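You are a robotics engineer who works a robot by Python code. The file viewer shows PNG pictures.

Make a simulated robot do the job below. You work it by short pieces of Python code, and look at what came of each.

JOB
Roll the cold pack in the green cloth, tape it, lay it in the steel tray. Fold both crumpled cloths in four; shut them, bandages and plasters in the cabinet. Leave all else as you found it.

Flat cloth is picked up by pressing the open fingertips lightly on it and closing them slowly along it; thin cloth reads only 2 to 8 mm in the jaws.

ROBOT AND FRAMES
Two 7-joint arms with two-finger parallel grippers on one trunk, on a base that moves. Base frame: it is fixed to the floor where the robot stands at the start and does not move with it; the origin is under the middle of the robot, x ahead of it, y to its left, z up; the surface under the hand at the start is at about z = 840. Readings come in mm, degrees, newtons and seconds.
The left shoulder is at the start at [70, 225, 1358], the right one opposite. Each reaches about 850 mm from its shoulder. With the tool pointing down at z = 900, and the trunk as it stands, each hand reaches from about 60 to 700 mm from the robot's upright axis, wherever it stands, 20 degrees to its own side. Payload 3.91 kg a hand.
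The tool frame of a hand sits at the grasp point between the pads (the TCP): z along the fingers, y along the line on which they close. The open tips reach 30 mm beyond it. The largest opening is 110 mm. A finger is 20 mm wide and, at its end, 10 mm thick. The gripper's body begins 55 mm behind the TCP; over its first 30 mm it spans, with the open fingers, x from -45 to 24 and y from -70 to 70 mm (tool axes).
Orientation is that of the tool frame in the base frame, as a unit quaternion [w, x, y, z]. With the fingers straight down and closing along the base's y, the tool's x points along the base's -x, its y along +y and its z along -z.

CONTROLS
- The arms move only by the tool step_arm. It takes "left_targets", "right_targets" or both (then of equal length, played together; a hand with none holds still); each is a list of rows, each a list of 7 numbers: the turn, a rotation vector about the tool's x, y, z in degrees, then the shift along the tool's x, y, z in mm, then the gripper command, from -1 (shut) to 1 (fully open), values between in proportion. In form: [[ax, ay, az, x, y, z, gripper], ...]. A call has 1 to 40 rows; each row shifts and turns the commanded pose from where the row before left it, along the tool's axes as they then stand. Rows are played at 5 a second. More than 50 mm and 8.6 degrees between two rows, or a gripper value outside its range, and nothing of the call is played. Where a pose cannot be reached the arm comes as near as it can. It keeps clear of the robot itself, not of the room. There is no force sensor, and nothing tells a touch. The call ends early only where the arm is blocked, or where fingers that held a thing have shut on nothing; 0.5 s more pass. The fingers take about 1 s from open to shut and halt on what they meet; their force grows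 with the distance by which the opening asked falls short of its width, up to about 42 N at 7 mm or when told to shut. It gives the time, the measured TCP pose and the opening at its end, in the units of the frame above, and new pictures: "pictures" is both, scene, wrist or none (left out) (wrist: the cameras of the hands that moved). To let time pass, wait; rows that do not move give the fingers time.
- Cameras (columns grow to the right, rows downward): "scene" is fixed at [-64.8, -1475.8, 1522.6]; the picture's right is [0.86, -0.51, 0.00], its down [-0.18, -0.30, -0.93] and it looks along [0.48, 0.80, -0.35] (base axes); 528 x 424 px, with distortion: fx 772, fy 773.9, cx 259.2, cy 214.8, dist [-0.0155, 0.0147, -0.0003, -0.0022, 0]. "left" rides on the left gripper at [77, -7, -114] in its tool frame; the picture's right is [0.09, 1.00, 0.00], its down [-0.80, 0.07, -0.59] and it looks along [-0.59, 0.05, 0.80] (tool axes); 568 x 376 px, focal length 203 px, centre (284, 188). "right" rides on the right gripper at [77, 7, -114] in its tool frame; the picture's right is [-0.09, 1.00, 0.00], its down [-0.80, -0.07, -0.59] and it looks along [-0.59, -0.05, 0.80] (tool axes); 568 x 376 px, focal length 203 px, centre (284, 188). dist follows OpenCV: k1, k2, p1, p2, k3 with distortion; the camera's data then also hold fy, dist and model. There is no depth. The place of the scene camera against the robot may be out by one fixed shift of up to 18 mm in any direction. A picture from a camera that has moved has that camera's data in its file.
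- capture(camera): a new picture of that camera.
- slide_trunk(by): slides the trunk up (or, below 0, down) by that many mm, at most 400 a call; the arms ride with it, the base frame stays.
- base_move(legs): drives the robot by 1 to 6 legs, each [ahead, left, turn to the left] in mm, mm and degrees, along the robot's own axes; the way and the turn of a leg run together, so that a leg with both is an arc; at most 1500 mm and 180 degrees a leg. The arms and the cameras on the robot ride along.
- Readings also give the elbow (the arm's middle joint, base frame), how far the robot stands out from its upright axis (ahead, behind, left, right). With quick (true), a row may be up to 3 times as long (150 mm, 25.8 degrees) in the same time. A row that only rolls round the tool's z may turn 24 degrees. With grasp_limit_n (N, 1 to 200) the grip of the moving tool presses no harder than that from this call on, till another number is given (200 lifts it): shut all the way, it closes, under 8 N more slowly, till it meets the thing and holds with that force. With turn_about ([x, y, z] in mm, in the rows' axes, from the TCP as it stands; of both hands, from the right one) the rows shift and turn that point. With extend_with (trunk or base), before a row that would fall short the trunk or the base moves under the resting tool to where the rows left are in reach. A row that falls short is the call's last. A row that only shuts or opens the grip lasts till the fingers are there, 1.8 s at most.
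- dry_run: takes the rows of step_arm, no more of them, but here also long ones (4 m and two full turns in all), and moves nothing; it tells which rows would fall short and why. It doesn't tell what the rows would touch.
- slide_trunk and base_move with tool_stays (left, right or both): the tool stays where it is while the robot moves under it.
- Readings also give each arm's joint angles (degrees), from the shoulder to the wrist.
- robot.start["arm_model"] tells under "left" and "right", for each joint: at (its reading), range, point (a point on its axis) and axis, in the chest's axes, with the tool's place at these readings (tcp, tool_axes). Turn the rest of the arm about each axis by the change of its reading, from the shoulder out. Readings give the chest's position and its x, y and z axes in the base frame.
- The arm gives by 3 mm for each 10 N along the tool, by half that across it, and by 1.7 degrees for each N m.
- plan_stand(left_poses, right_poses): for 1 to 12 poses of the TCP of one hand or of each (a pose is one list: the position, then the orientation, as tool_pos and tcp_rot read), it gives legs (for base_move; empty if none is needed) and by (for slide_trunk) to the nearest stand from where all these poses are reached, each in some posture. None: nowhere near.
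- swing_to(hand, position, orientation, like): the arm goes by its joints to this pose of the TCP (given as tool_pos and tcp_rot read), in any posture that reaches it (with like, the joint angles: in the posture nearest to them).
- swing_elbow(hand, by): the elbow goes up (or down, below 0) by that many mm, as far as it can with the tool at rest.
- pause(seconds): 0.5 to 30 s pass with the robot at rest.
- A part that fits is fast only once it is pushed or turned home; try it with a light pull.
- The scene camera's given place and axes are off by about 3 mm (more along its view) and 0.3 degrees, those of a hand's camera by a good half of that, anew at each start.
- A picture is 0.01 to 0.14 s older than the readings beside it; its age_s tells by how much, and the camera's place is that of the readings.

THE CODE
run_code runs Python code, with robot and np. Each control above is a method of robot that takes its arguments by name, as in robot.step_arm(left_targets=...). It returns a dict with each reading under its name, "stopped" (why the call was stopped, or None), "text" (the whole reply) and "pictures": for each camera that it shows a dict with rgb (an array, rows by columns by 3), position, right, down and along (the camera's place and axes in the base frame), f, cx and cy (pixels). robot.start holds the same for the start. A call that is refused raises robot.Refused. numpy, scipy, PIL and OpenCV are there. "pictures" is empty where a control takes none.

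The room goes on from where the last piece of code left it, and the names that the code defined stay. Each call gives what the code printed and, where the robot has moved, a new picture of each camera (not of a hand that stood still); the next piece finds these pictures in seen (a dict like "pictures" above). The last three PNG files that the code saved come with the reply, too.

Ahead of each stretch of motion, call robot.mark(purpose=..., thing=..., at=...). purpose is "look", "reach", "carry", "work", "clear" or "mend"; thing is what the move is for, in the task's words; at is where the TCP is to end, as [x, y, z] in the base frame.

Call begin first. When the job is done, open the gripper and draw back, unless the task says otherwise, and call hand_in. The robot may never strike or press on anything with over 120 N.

Request:
begin()

```text
The code runs in /workdir/runs/start0.
clock: 0.0
left_tool_pos: [443.5, 7.5, 962.4]
left_tcp_rot: [0.0, 0.0, 1.0, 0.0]
left_grip_width: 109.9
left_joint angles: [10.3, -4.8, -31.2, 95.8, 4.2, -106.9, 27.5]
left_elbow: [140.0, 190.0, 1068.0]
right_tool_pos: [373.9, -403.0, 1078.4]
right_tcp_rot: [-0.001, 0.0, 1.0, 0.0]
right_grip_width: 109.9
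right_joint angles: [-23.7, 103.8, 13.0, 116.8, -74.2, 6.1, 122.0]
right_elbow: [118.0, -515.0, 1420.0]
trunk travel left (down, up): [-853.0, 87.0]
robot x, y, heading: [-0.5, 3.2, 0.3]
stands out: [490.0, 260.0, 280.0, 590.0]
chest position: [4.1, -2.8, 1357.7]
chest axes: [[1.0, 0.0, -0.003], [0.0, 1.0, 0.002], [0.003, -0.002, 1.0]]
at 0 s; pictures: scene, right, left
```

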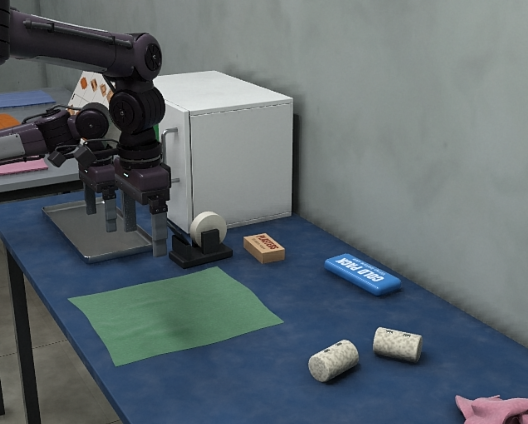

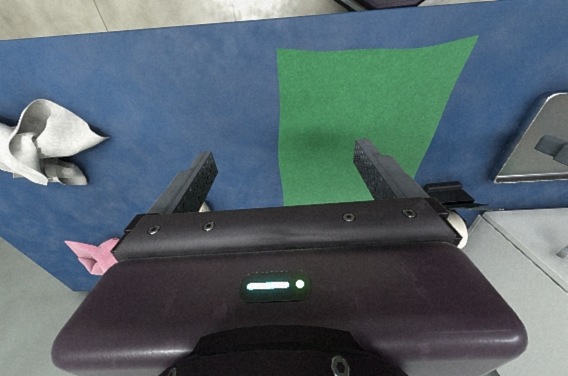

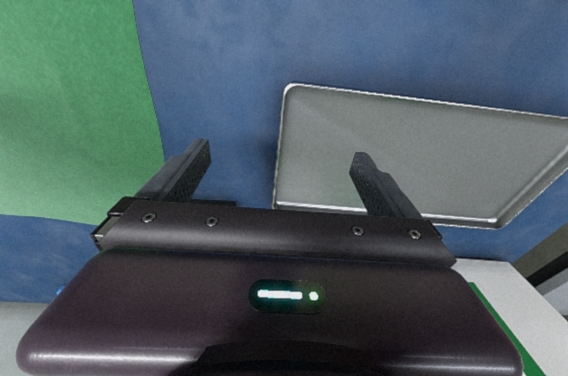

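```python
import numpy as np, cv2, json
from PIL import Image
s=robot.start
print(s.keys())
for k,v in s.items():
    if k not in('pictures',): print(k, v)
for c,p in s['pictures'].items():
    print(c,{k:v for k,v in p.items() if k!='rgb'})
    Image.fromarray(p['rgb']).resize((p['rgb'].shape[1]*3,p['rgb'].shape[0]*3),Image.LANCZOS).save(f'{c}0.png')
```

```text
dict_keys(['stopped', 'text', 'clock', 'left_tool_pos', 'left_tcp_rot', 'left_grip_width', 'left_joint angles', 'left_elbow', 'right_tool_pos', 'right_tcp_rot', 'right_grip_width', 'right_joint angles', 'right_elbow', 'trunk travel left (down, up)', 'robot x, y, heading', 'stands out', 'chest position', 'chest axes', 'pictures', 'arm_model'])
stopped None
text clock: 0.0
left_tool_pos: [443.5, 7.5, 962.4]
left_tcp_rot: [0.0, 0.0, 1.0, 0.0]
left_grip_width: 109.9
left_joint angles: [10.3, -4.8, -31.2, 95.8, 4.2, -106.9, 27.5]
left_elbow: [140.0, 190.0, 1068.0]
right_tool_pos: [373.9, -403.0, 1078.4]
right_tcp_rot: [-0.001, 0.0, 1.0, 0.0]
right_grip_width: 109.9
right_joint angles: [-23.7, 103.8, 13.0, 116.8, -74.2, 6.1, 122.0]
right_elbow: [118.0, -515.0, 1420.0]
trunk travel left (down, up): [-853.0, 87.0]
robot x, y, heading: [-0.5, 3.2, 0.3]
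stands out: [490.0, 260.0, 280.0, 590.0]
chest position: [4.1, -2.8, 1357.7]
chest axes: [[1.0, 0.0, -0.003], [0.0, 1.0, 0.002], [0.003, -0.002, 1.0]]
clock 0.0
left_tool_pos [443.5, 7.5, 962.4]
left_tcp_rot [0.0, 0.0, 1.0, 0.0]
left_grip_width 109.9
left_joint angles [10.3, -4.8, -31.2, 95.8, 4.2, -106.9, 27.5]
left_elbow [140.0, 190.0, 1068.0]
right_tool_pos [373.9, -403.0, 1078.4]
right_tcp_rot [-0.001, 0.0, 1.0, 0.0]
right_grip_width 109.9
right_joint angles [-23.7, 103.8, 13.0, 116.8, -74.2, 6.1, 122.0]
right_elbow [118.0, -515.0, 1420.0]
trunk travel left (down, up) [-853.0, 87.0]
robot x, y, heading [-0.5, 3.2, 0.3]
stands out [490.0, 260.0, 280.0, 590.0]
chest position [4.1, -2.8, 1357.7]
chest axes [[1.0, 0.0, -0.003], [0.0, 1.0, 0.002], [0.003, -0.002, 1.0]]
arm_model {'left': {'at': [10.26, -4.81, -31.21, 95.77, 4.23, -106.9, 27.47], 'range': [[-66.0, 170.0], [-23.0, 147.0], [-147.0, 147.0], [2.0, 144.0], [-84.0, 84.0], [-115.0, 115.0], [-172.0, 172.0]], 'point': [[65.9, 157.8, 0.1], [65.9, 227.8, -0.1], [82.1, 220.1, -88.3], [136.7, 191.7, -290.0], [373.1, 45.1, -224.8], [436.6, 12.1, -202.5], [436.9, 11.9, -257.5]], 'axis': [[0.0, -1.0, 0.002], [0.9835, 0.0004, 0.1811], [-0.1805, 0.0858, 0.9798], [-0.5226, -0.8523, -0.0216], [-0.2633, 0.1372, 0.9549], [-0.4614, -0.8872, 0.0003], [-0.0056, 0.0032, 1.0]], 'slides': [False, False, False, False, False, False, False], 'tcp': [437.7, 11.5, -392.5], 'tool_axes': [[-1.0, 0.0001, -0.0056], [0.0002, 1.0, -0.0032], [0.0056, -0.0032, -1.0]]}, 'right': {'at': [-23.72, 103.8, 13.05, 116.8, -74.25, 6.13, 122.04], 'range': [[-66.0, 170.0], [-23.0, 147.0], [-147.0, 147.0], [2.0, 144.0], [-84.0, 84.0], [-115.0, 115.0], [-172.0, 172.0]], 'point': [[65.9, -152.2, 0.7], [65.9, -222.2, 0.8], [74.5, -309.6, 20.7], [114.1, -512.4,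 63.3], [361.9, -390.9, -10.8], [366.5, -397.9, -85.3], [366.7, -398.1, -140.3]], 'axis': [[0.0, -1.0, 0.002], [-0.9167, 0.0008, 0.3995], [0.0953, -0.9707, 0.2206], [0.1711, 0.2343, 0.957], [0.5272, -0.8424, 0.112], [0.8476, 0.5307, 0.0023], [0.0048, -0.0033, -1.0]], 'slides': [False, False, False, False, False, False, False], 'tcp': [367.4, -398.5, -275.3], 'tool_axes': [[-1.0, -0.0002, -0.0048], [-0.0002, 1.0, -0.0033], [0.0048, -0.0033, -1.0]]}}
scene {'position': array([  -64.8, -1475.8,  1522.6]), 'right': array([ 0.8583, -0.5131,  0.    ]), 'down': array([-0.1822, -0.3047, -0.9349]), 'along': array([ 0.4797,  0.8024, -0.355 ]), 'f': 772.0, 'cx': 259.2, 'cy': 214.8, 'fy': 773.9, 'dist': array([-0.0155,  0.0147, -0.0003, -0.0022,  0.    ]), 'model': 'radial', 'age_s': 0.099}
right {'position': array([ 296.8, -396. , 1194.7]), 'right': array([0.0879, 0.9961, 0.0018]), 'down': array([ 0.8023, -0.0718,  0.5927]), 'along': array([ 0.5904, -0.0506, -0.8054]), 'f': 203.3, 'cx': 284.0, 'cy': 188.0, 'age_s': 0.047}
left {'position': array([3.663e+02, 4.000e-01, 1.077e+03]), 'right': array([-0.088 ,  0.9961,  0.0021]), 'down': array([0.8018, 0.0695, 0.5936]), 'along': array([ 0.5912,  0.0538, -0.8047]), 'f': 203.3, 'cx': 284.0, 'cy': 188.0, 'age_s': 0.047}
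at 0 s; pictures: scene0.png, right0.png, left0.png
```

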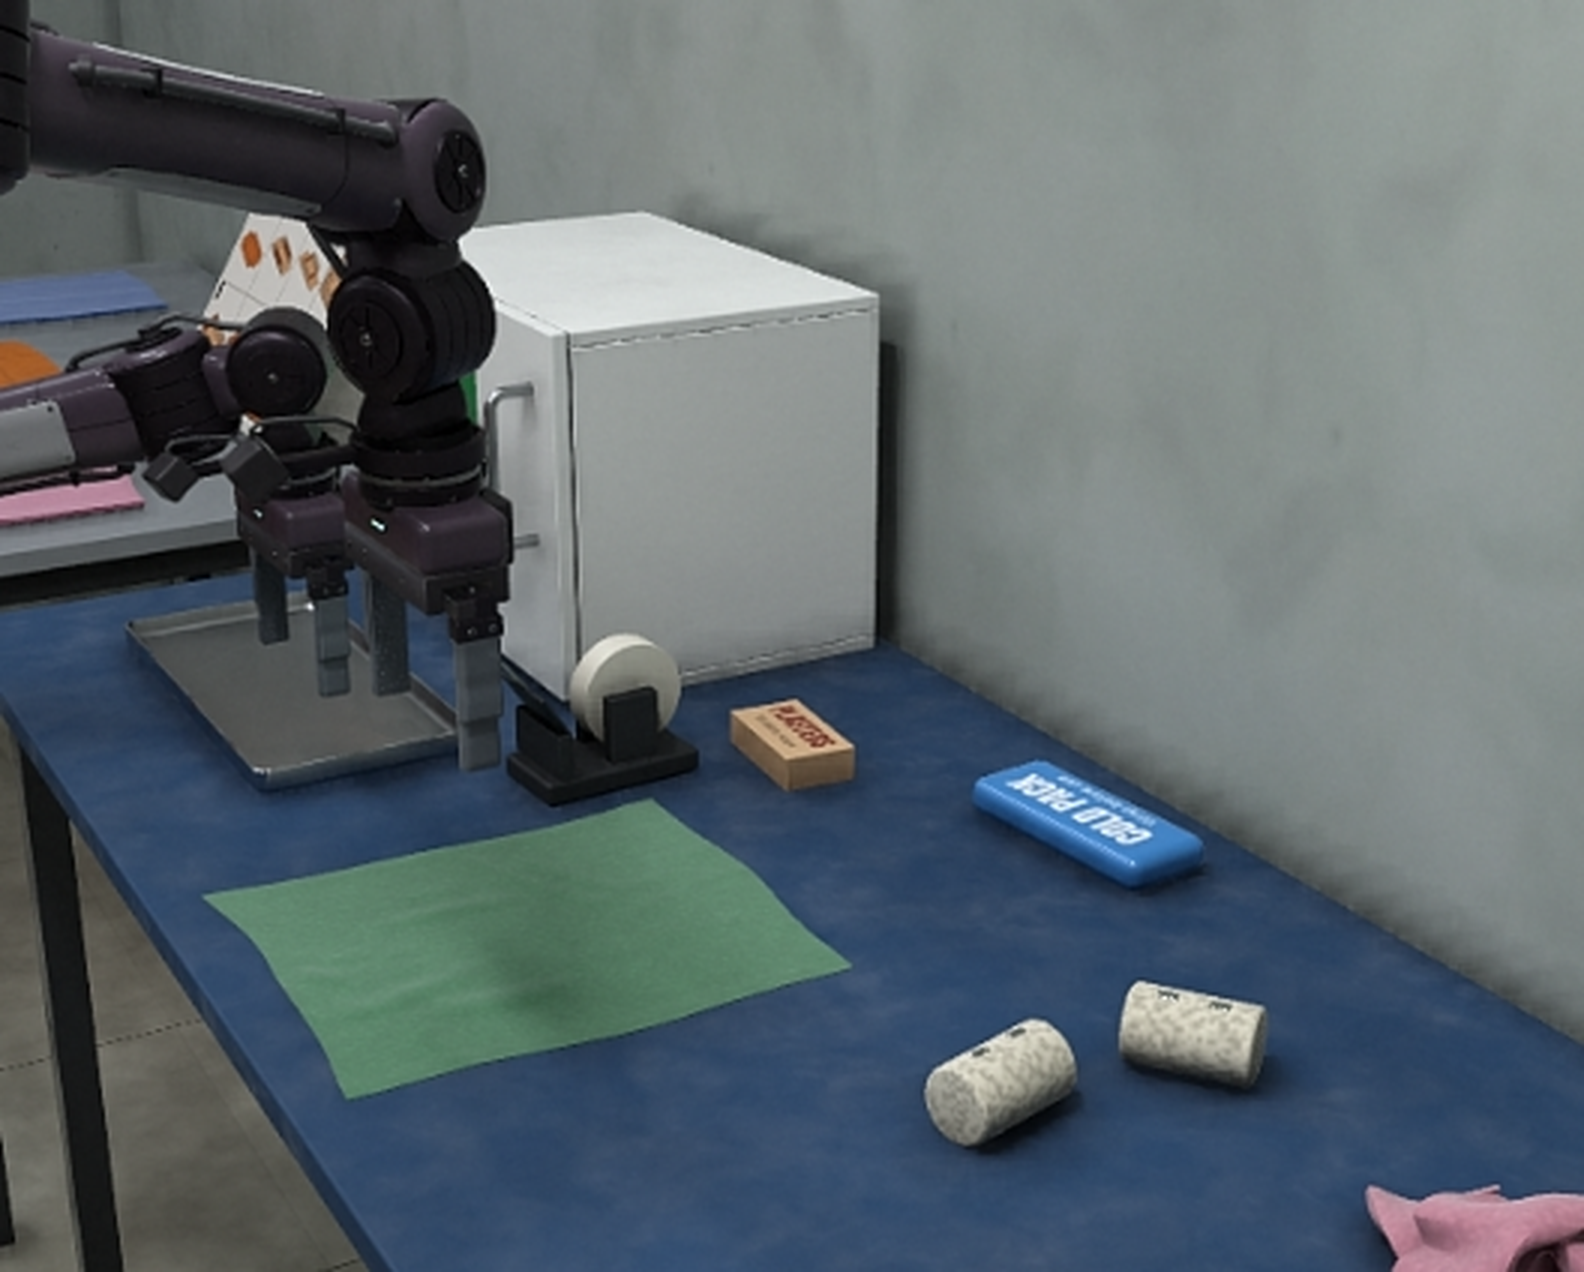

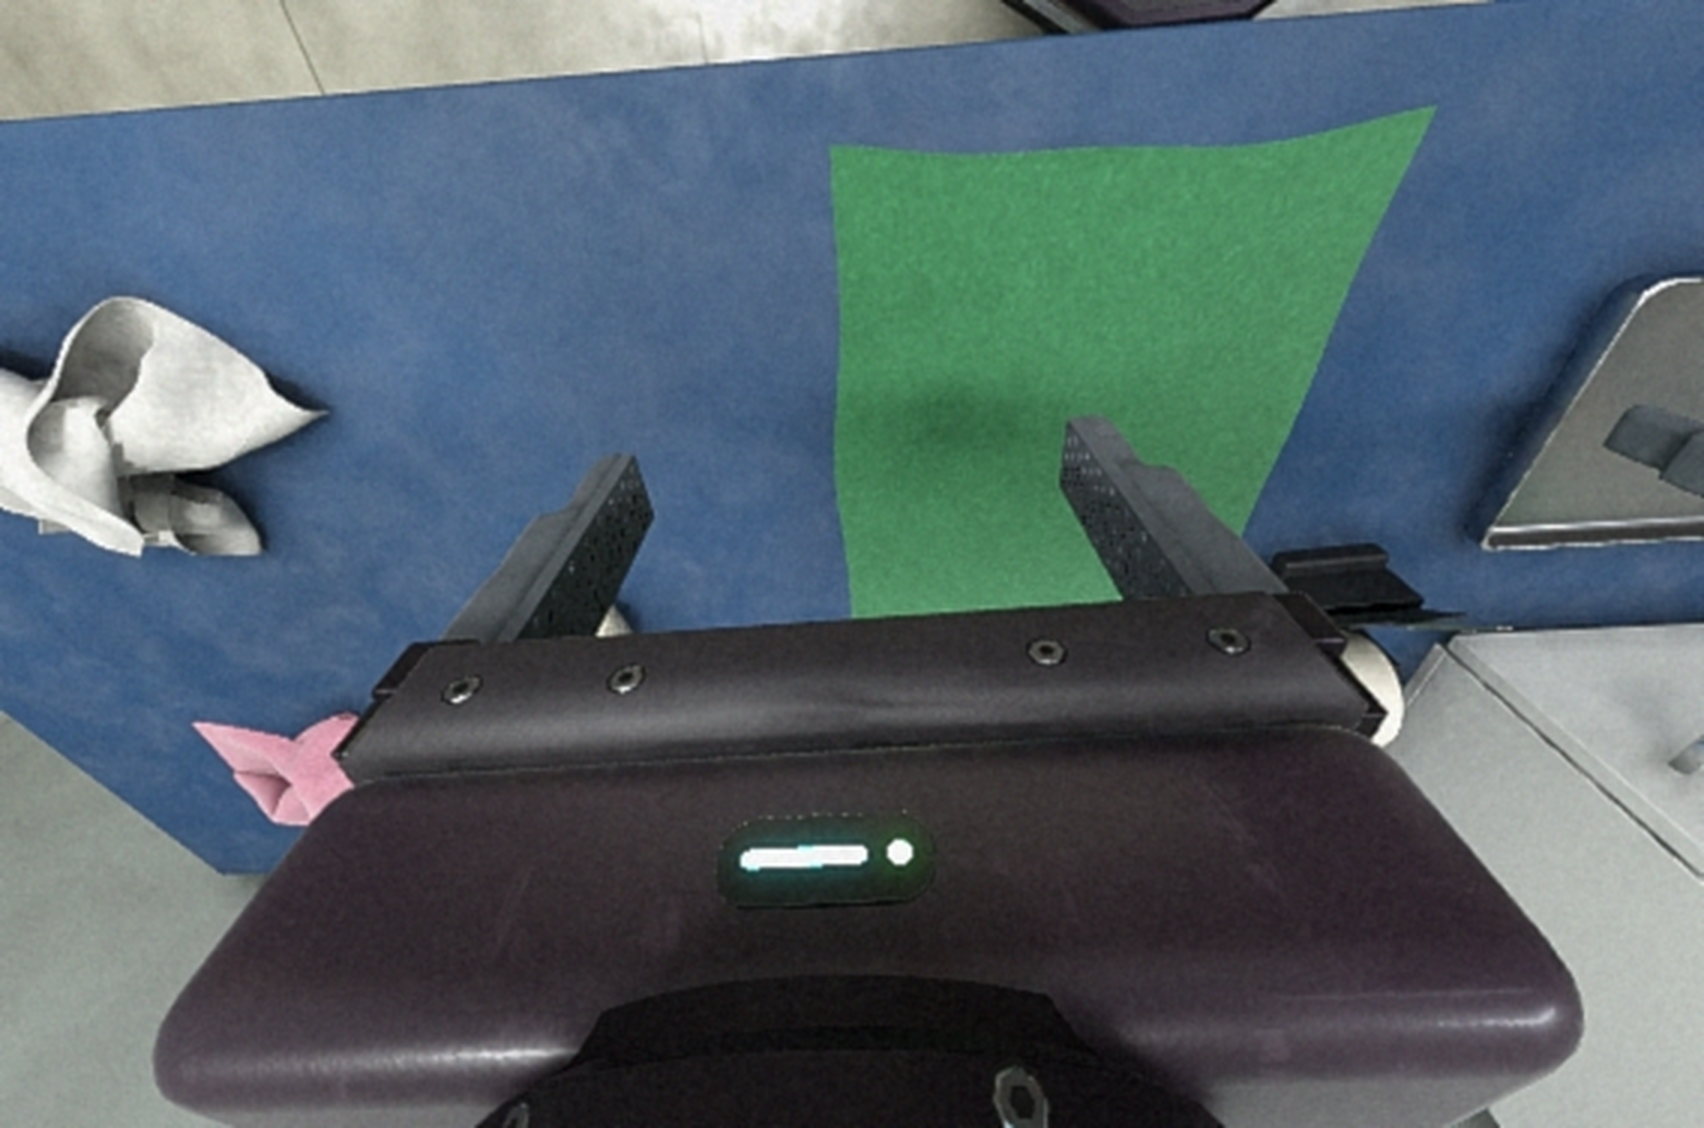

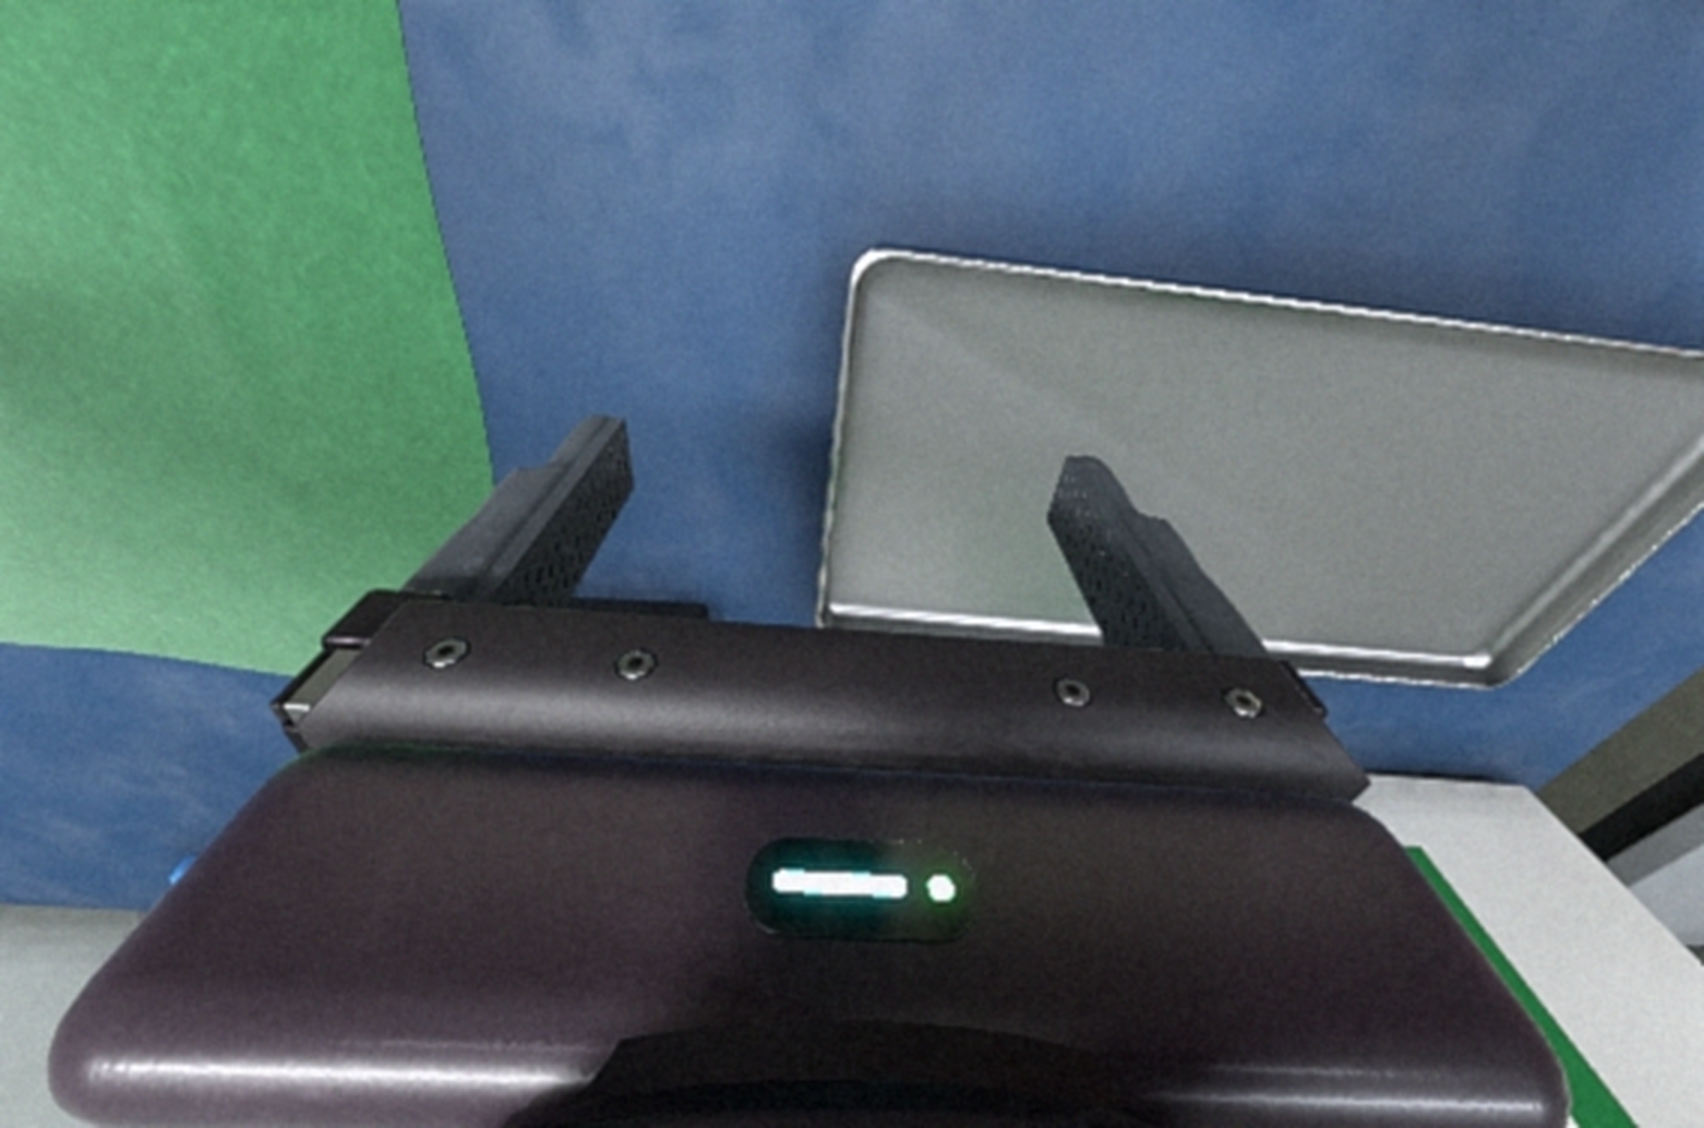

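```python
from scipy.spatial.transform import Rotation as R, Slerp
def ray(p,u,v):
    x=(u-p['cx'])/p['f']; y=(v-p['cy'])/p.get('fy',p['f'])
    if 'dist' in p:
        K=np.array([[p['f'],0,p['cx']],[0,p['fy'],p['cy']],[0,0,1]])
        x,y=cv2.undistortPoints(np.array([[[u,v]]],float),K,np.array(p['dist'],float))[0,0]
    d=np.array(p['along'])+x*np.array(p['right'])+y*np.array(p['down'])
    return np.array(p['position'],float),d/np.linalg.norm(d)
def onz(p,u,v,z=840):
    o,d=ray(p,u,v); return o+d*(z-o[2])/d[2]
def proj(p,P):
    P=np.asarray(P,float)-np.array(p['position'])
    zc=P@np.array(p['along']); x=P@np.array(p['right'])/zc; y=P@np.array(p['down'])/zc
    if 'dist' in p:
        k1,k2,p1,p2,k3=p['dist']; r2=x*x+y*y; k=1+k1*r2+k2*r2*r2+k3*r2**3
        x,y=x*k+2*p1*x*y+p2*(r2+2*x*x), y*k+p1*(r2+2*y*y)+2*p2*x*y
    u=p['cx']+p['f']*x; v=p['cy']+p.get('fy',p['f'])*y
    u=np.where(zc>0,u,-1e4)
    return np.stack([u,v],-1)
def tri(obs):
    A=np.zeros((3,3));b=np.zeros(3)
    for p,u,v in obs:
        o,d=ray(p,u,v); M=np.eye(3)-np.outer(d,d); A+=M;b+=M@o
    X=np.linalg.solve(A,b)
    return X,[np.round(proj(p,X)-[u,v],1) for p,u,v in obs]
def ortho(p,xr,yr,z=840,s=1.0,grid=50,name=None):
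    # up = +x, left=+y (robot's view)
    xs=np.arange(xr[1],xr[0],-1/s); ys=np.arange(yr[1],yr[0],-1/s)
    X,Y=np.meshgrid(xs,ys,indexing='ij')
    uv=proj(p,np.stack([X,Y,np.full_like(X,z)],-1)).astype(np.float32)
    im=cv2.remap(p['rgb'],uv[...,0],uv[...,1],cv2.INTER_CUBIC)
    if grid:
        ov=im.copy()
        for x in range(int(np.ceil(xr[0]/grid))*grid,int(xr[1])+1,grid):
            r=int(round((xr[1]-x)*s)); cv2.line(ov,(0,r),(im.shape[1],r),(255,255,0),1)
        for y in range(int(np.ceil(yr[0]/grid))*grid,int(yr[1])+1,grid):
            c=int(round((yr[1]-y)*s)); cv2.line(ov,(c,0),(c,im.shape[0]),(255,255,0),1)
        im=cv2.addWeighted(ov,0.3,im,0.7,0)
        for x in range(int(np.ceil(xr[0]/grid))*grid,int(xr[1])+1,grid):
            r=int(round((xr[1]-x)*s)); cv2.putText(im,str(x),(2,r-2),0,0.45,(255,255,0),1)
        for y in range(int(np.ceil(yr[0]/grid))*grid,int(yr[1])+1,grid):
            c=int(round((yr[1]-y)*s)); cv2.putText(im,str(y),(c+2,12),0,0.4,(255,255,0),1)
    if name: Image.fromarray(im).save(name)
    return im
def crop(p,u0,v0,u1,v1,k=6,name='crop.png',ticks=10):
    im=cv2.resize(p['rgb'][v0:v1,u0:u1],None,fx=k,fy=k,interpolation=cv2.INTER_CUBIC)
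    if ticks:
        for u in range((u0//ticks+1)*ticks,u1,ticks):
            c=int((u-u0+0.5)*k); cv2.line(im,(c,0),(c,8),(255,255,0),1); cv2.putText(im,str(u),(c-12,20),0,0.4,(255,255,0),1)
        for v in range((v0//ticks+1)*ticks,v1,ticks):
            r=int((v-v0+0.5)*k); cv2.line(im,(0,r),(8,r),(255,255,0),1); cv2.putText(im,str(v),(10,r+4),0,0.4,(255,255,0),1)
    Image.fromarray(im).save(name)
def big(p,name,k=3):
    crop(p,0,0,p['rgb'].shape[1],p['rgb'].shape[0],k,name,ticks=20)
P0=s['pictures']
ortho(P0['scene'],(150,950),(-1100,500),name='o1.png')
ortho(P0['right'],(150,950),(-1300,300),name='o2.png')
crop(P0['scene'],140,180,300,290,9,'c1.png')
```

```text
at 0 s; pictures: o1.png, o2.png, c1.png
```

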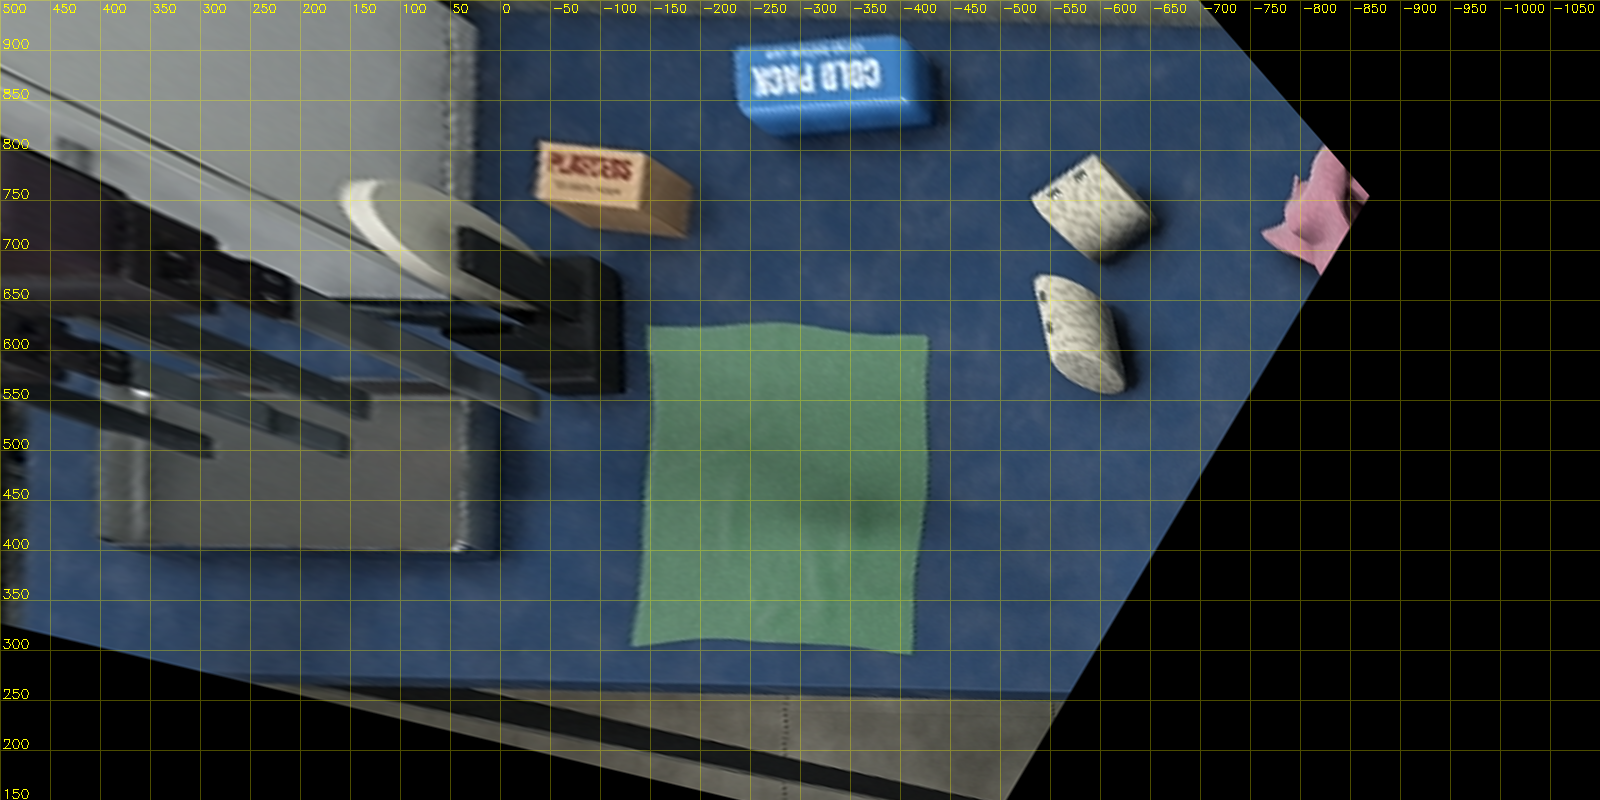

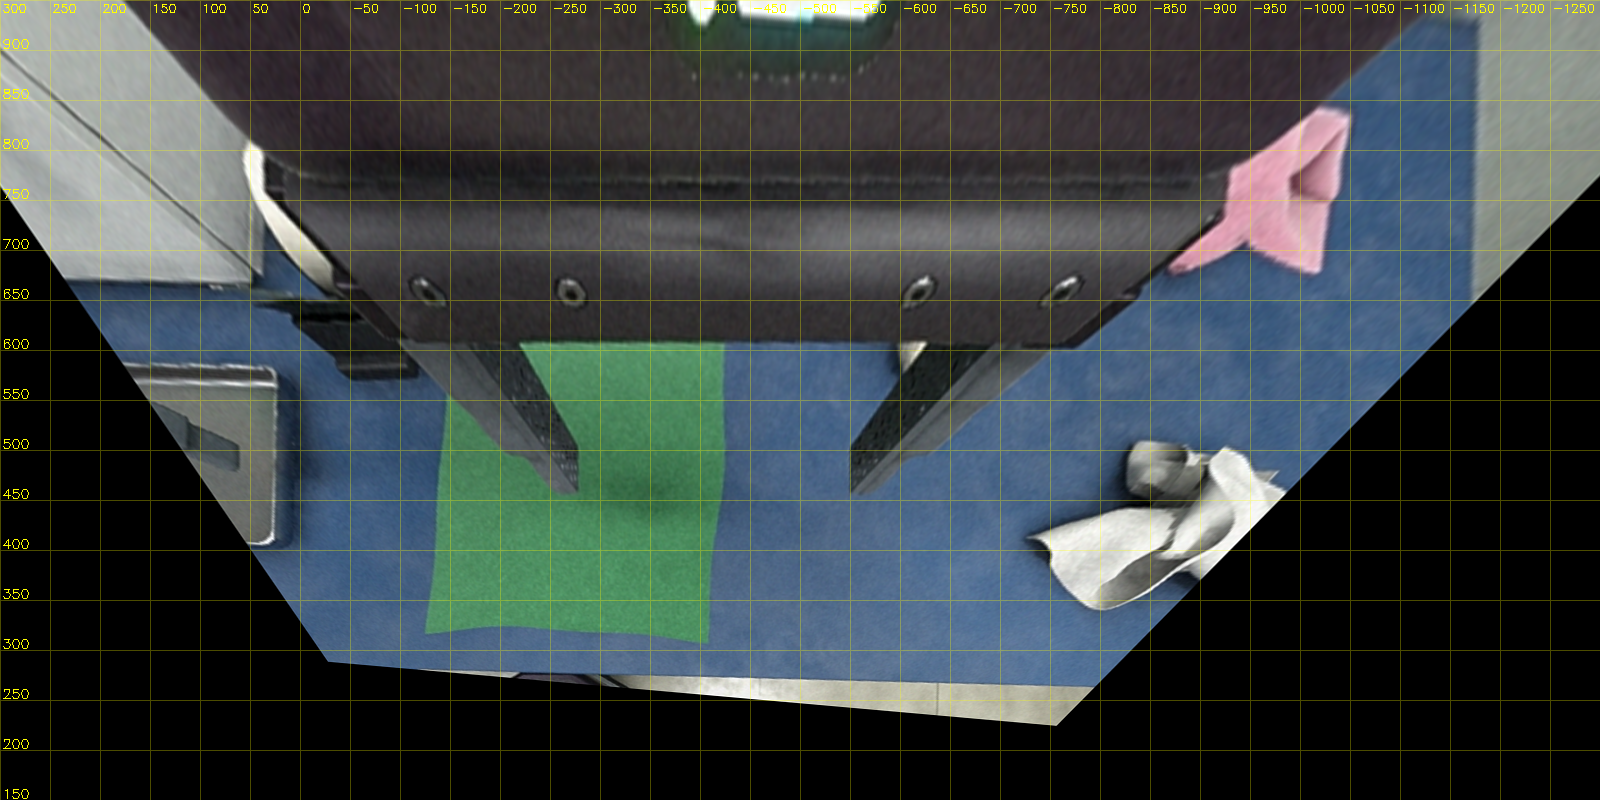

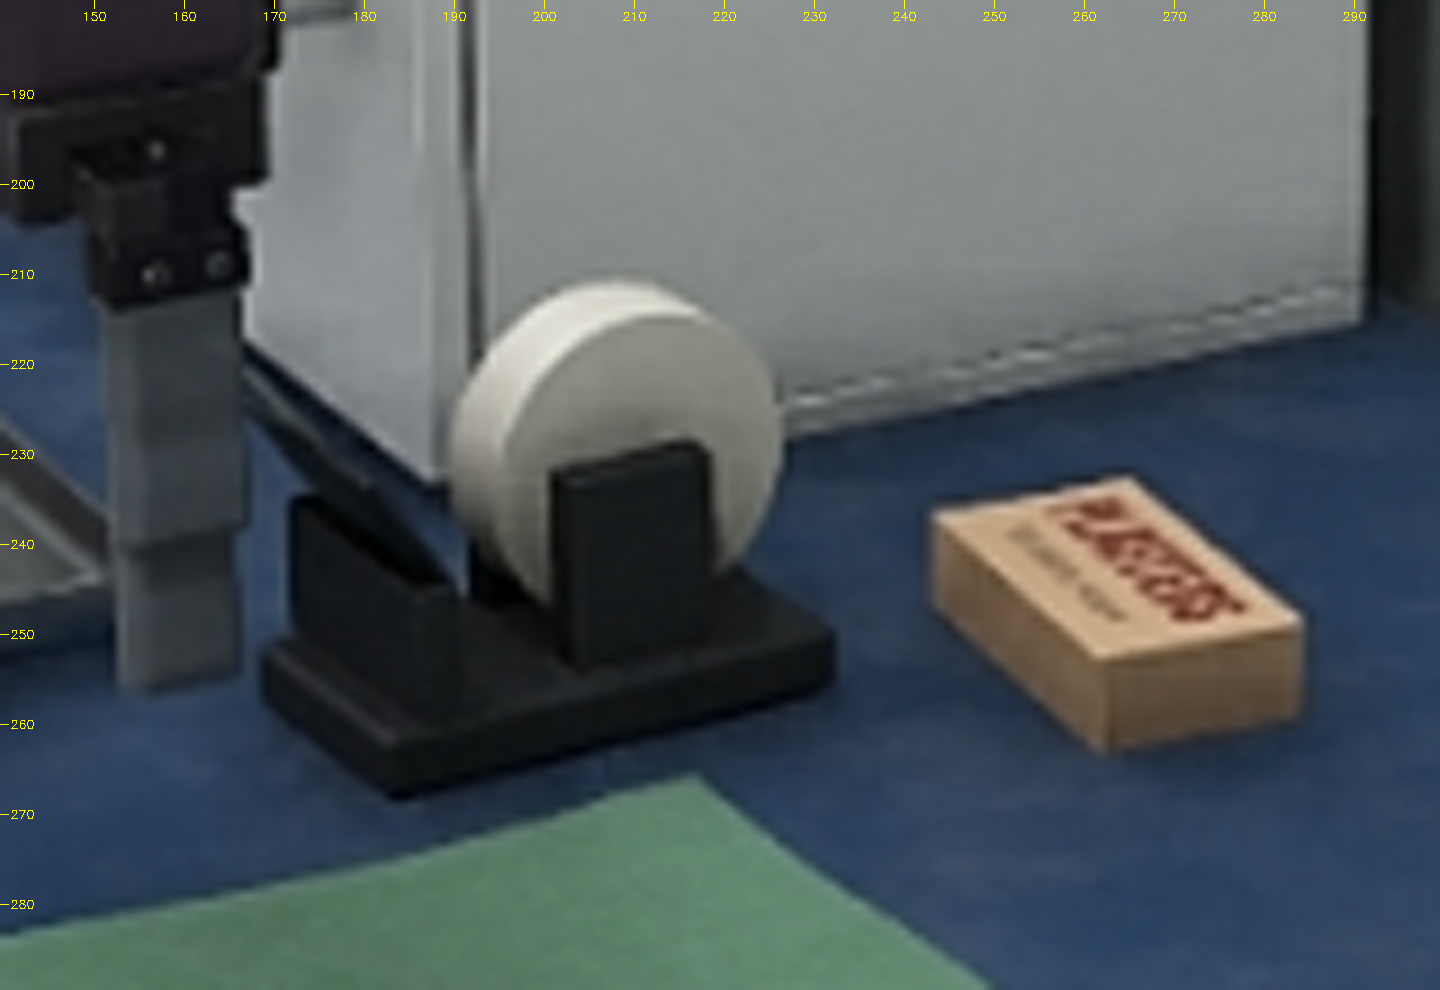

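```python
def cap(c,n=1):
    ps=[robot.capture(camera=c)['pictures'][c] for _ in range(n)]
    p=dict(ps[-1]); p['rgb']=np.mean([q['rgb'].astype(float) for q in ps],0).round().astype(np.uint8); return p
def gam(p,g=0.55):
    q=dict(p); q['rgb']=(255*(p['rgb']/255.)**g).astype(np.uint8); return q
sc=cap('scene',4); rr=cap('right',4); ll=cap('left',3)
crop(gam(sc),150,200,240,275,14,'c1.png')
crop(gam(rr),400,160,520,260,12,'c2.png')
crop(sc,0,55,200,215,7,'c3.png')
print(robot.capture(camera='scene')['text'])
```

```text
taken
at 0 s; pictures: c1.png, c2.png, c3.png
```

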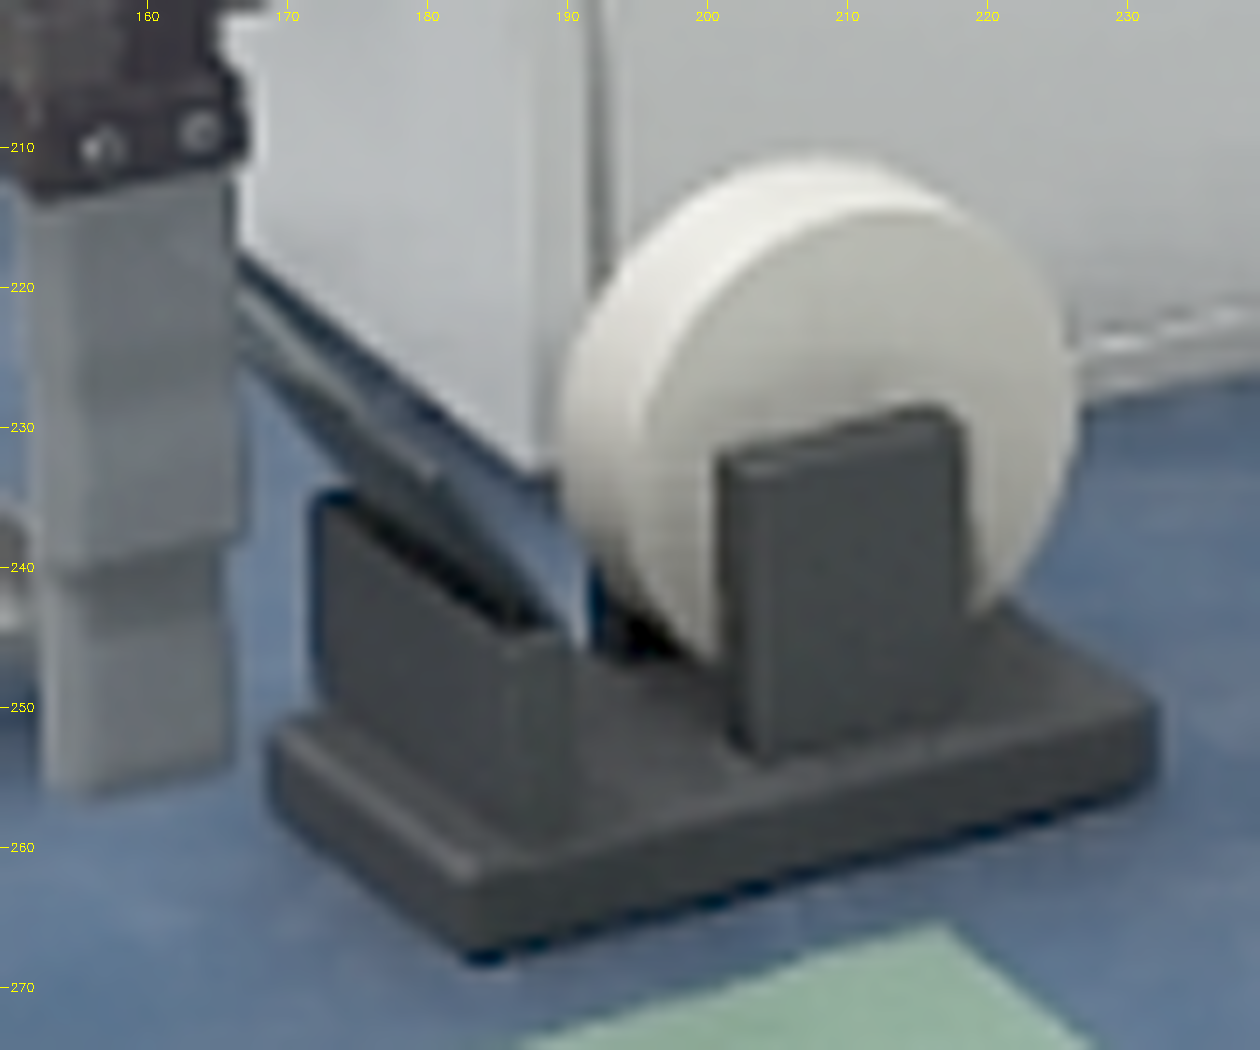

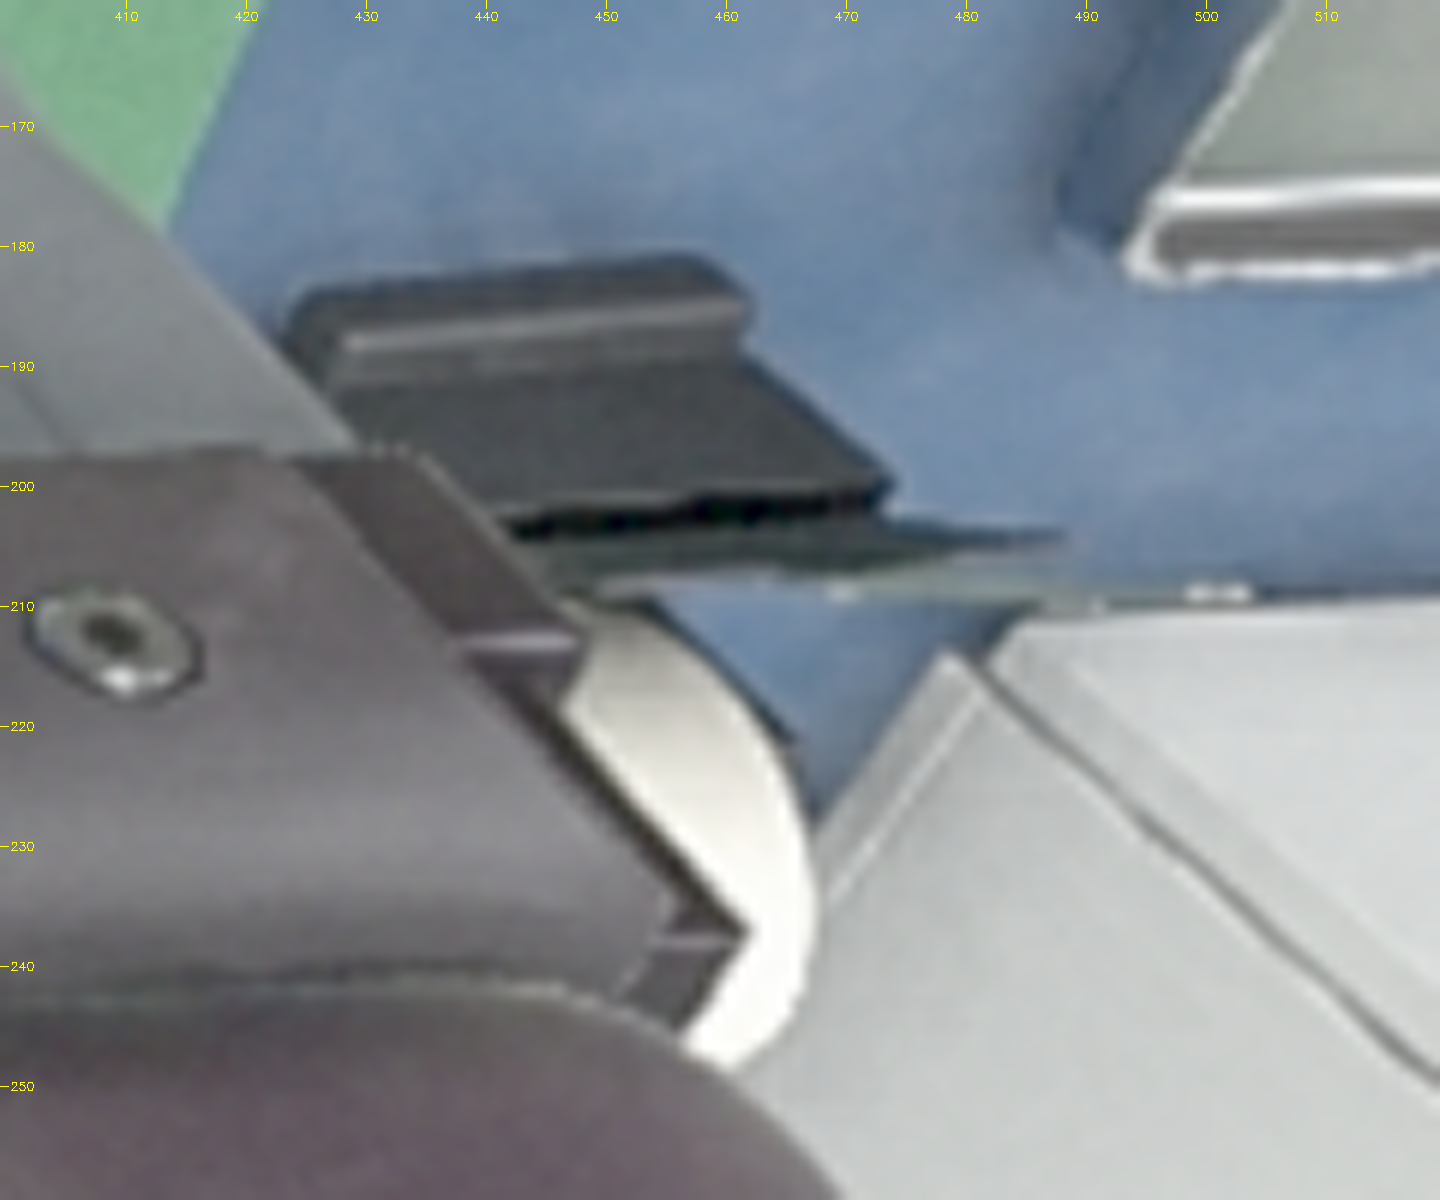

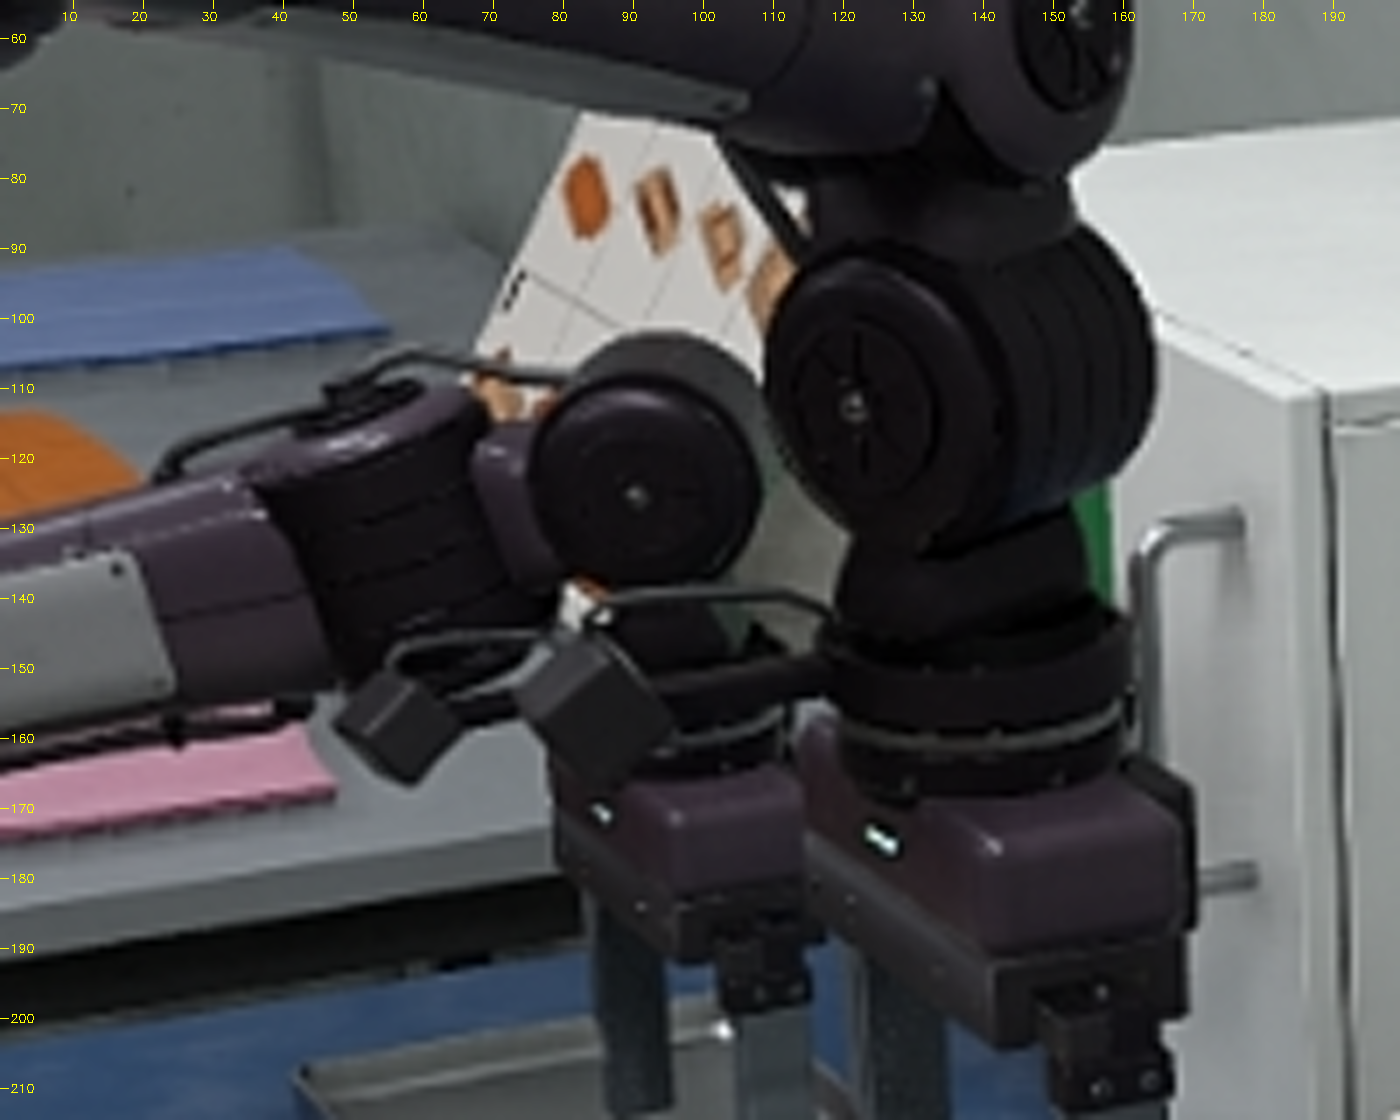

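```python
np.set_printoptions(precision=1,suppress=True,linewidth=160)
ortho(ll,(250,950),(-500,600),s=1.3,name='o1.png')
crop(sc,315,240,415,305,12,'c1.png')
crop(gam(ll),440,180,568,376,6,'c2.png')
print('door left bottom',onz(ll,510,262,848))
# cloth corners
for nm,a,b in [('near-left',(68,298.5),(478,35.5)),('near-right',(116,366),(276.5,48))]:
    print(nm,onz(sc,*a),onz(rr,*b),tri([(sc,*a),(rr,*b)]))
```

```text
door left bottom [673.  463.8 848. ]
near-left [ 305.7 -134.3  840. ] [ 317.4 -125.   840. ] (array([ 314.9, -114. ,  828.2]), [array([1.9, 0.3]), array([ 2.5, -3. ])])
near-right [ 296.9 -412.1  840. ] [ 306.9 -407.1  840. ] (array([ 303.2, -406. ,  835.5]), [array([ 2.5, -0.4]), array([ 0.5, -3.3])])
at 0 s; pictures: o1.png, c1.png, c2.png
```

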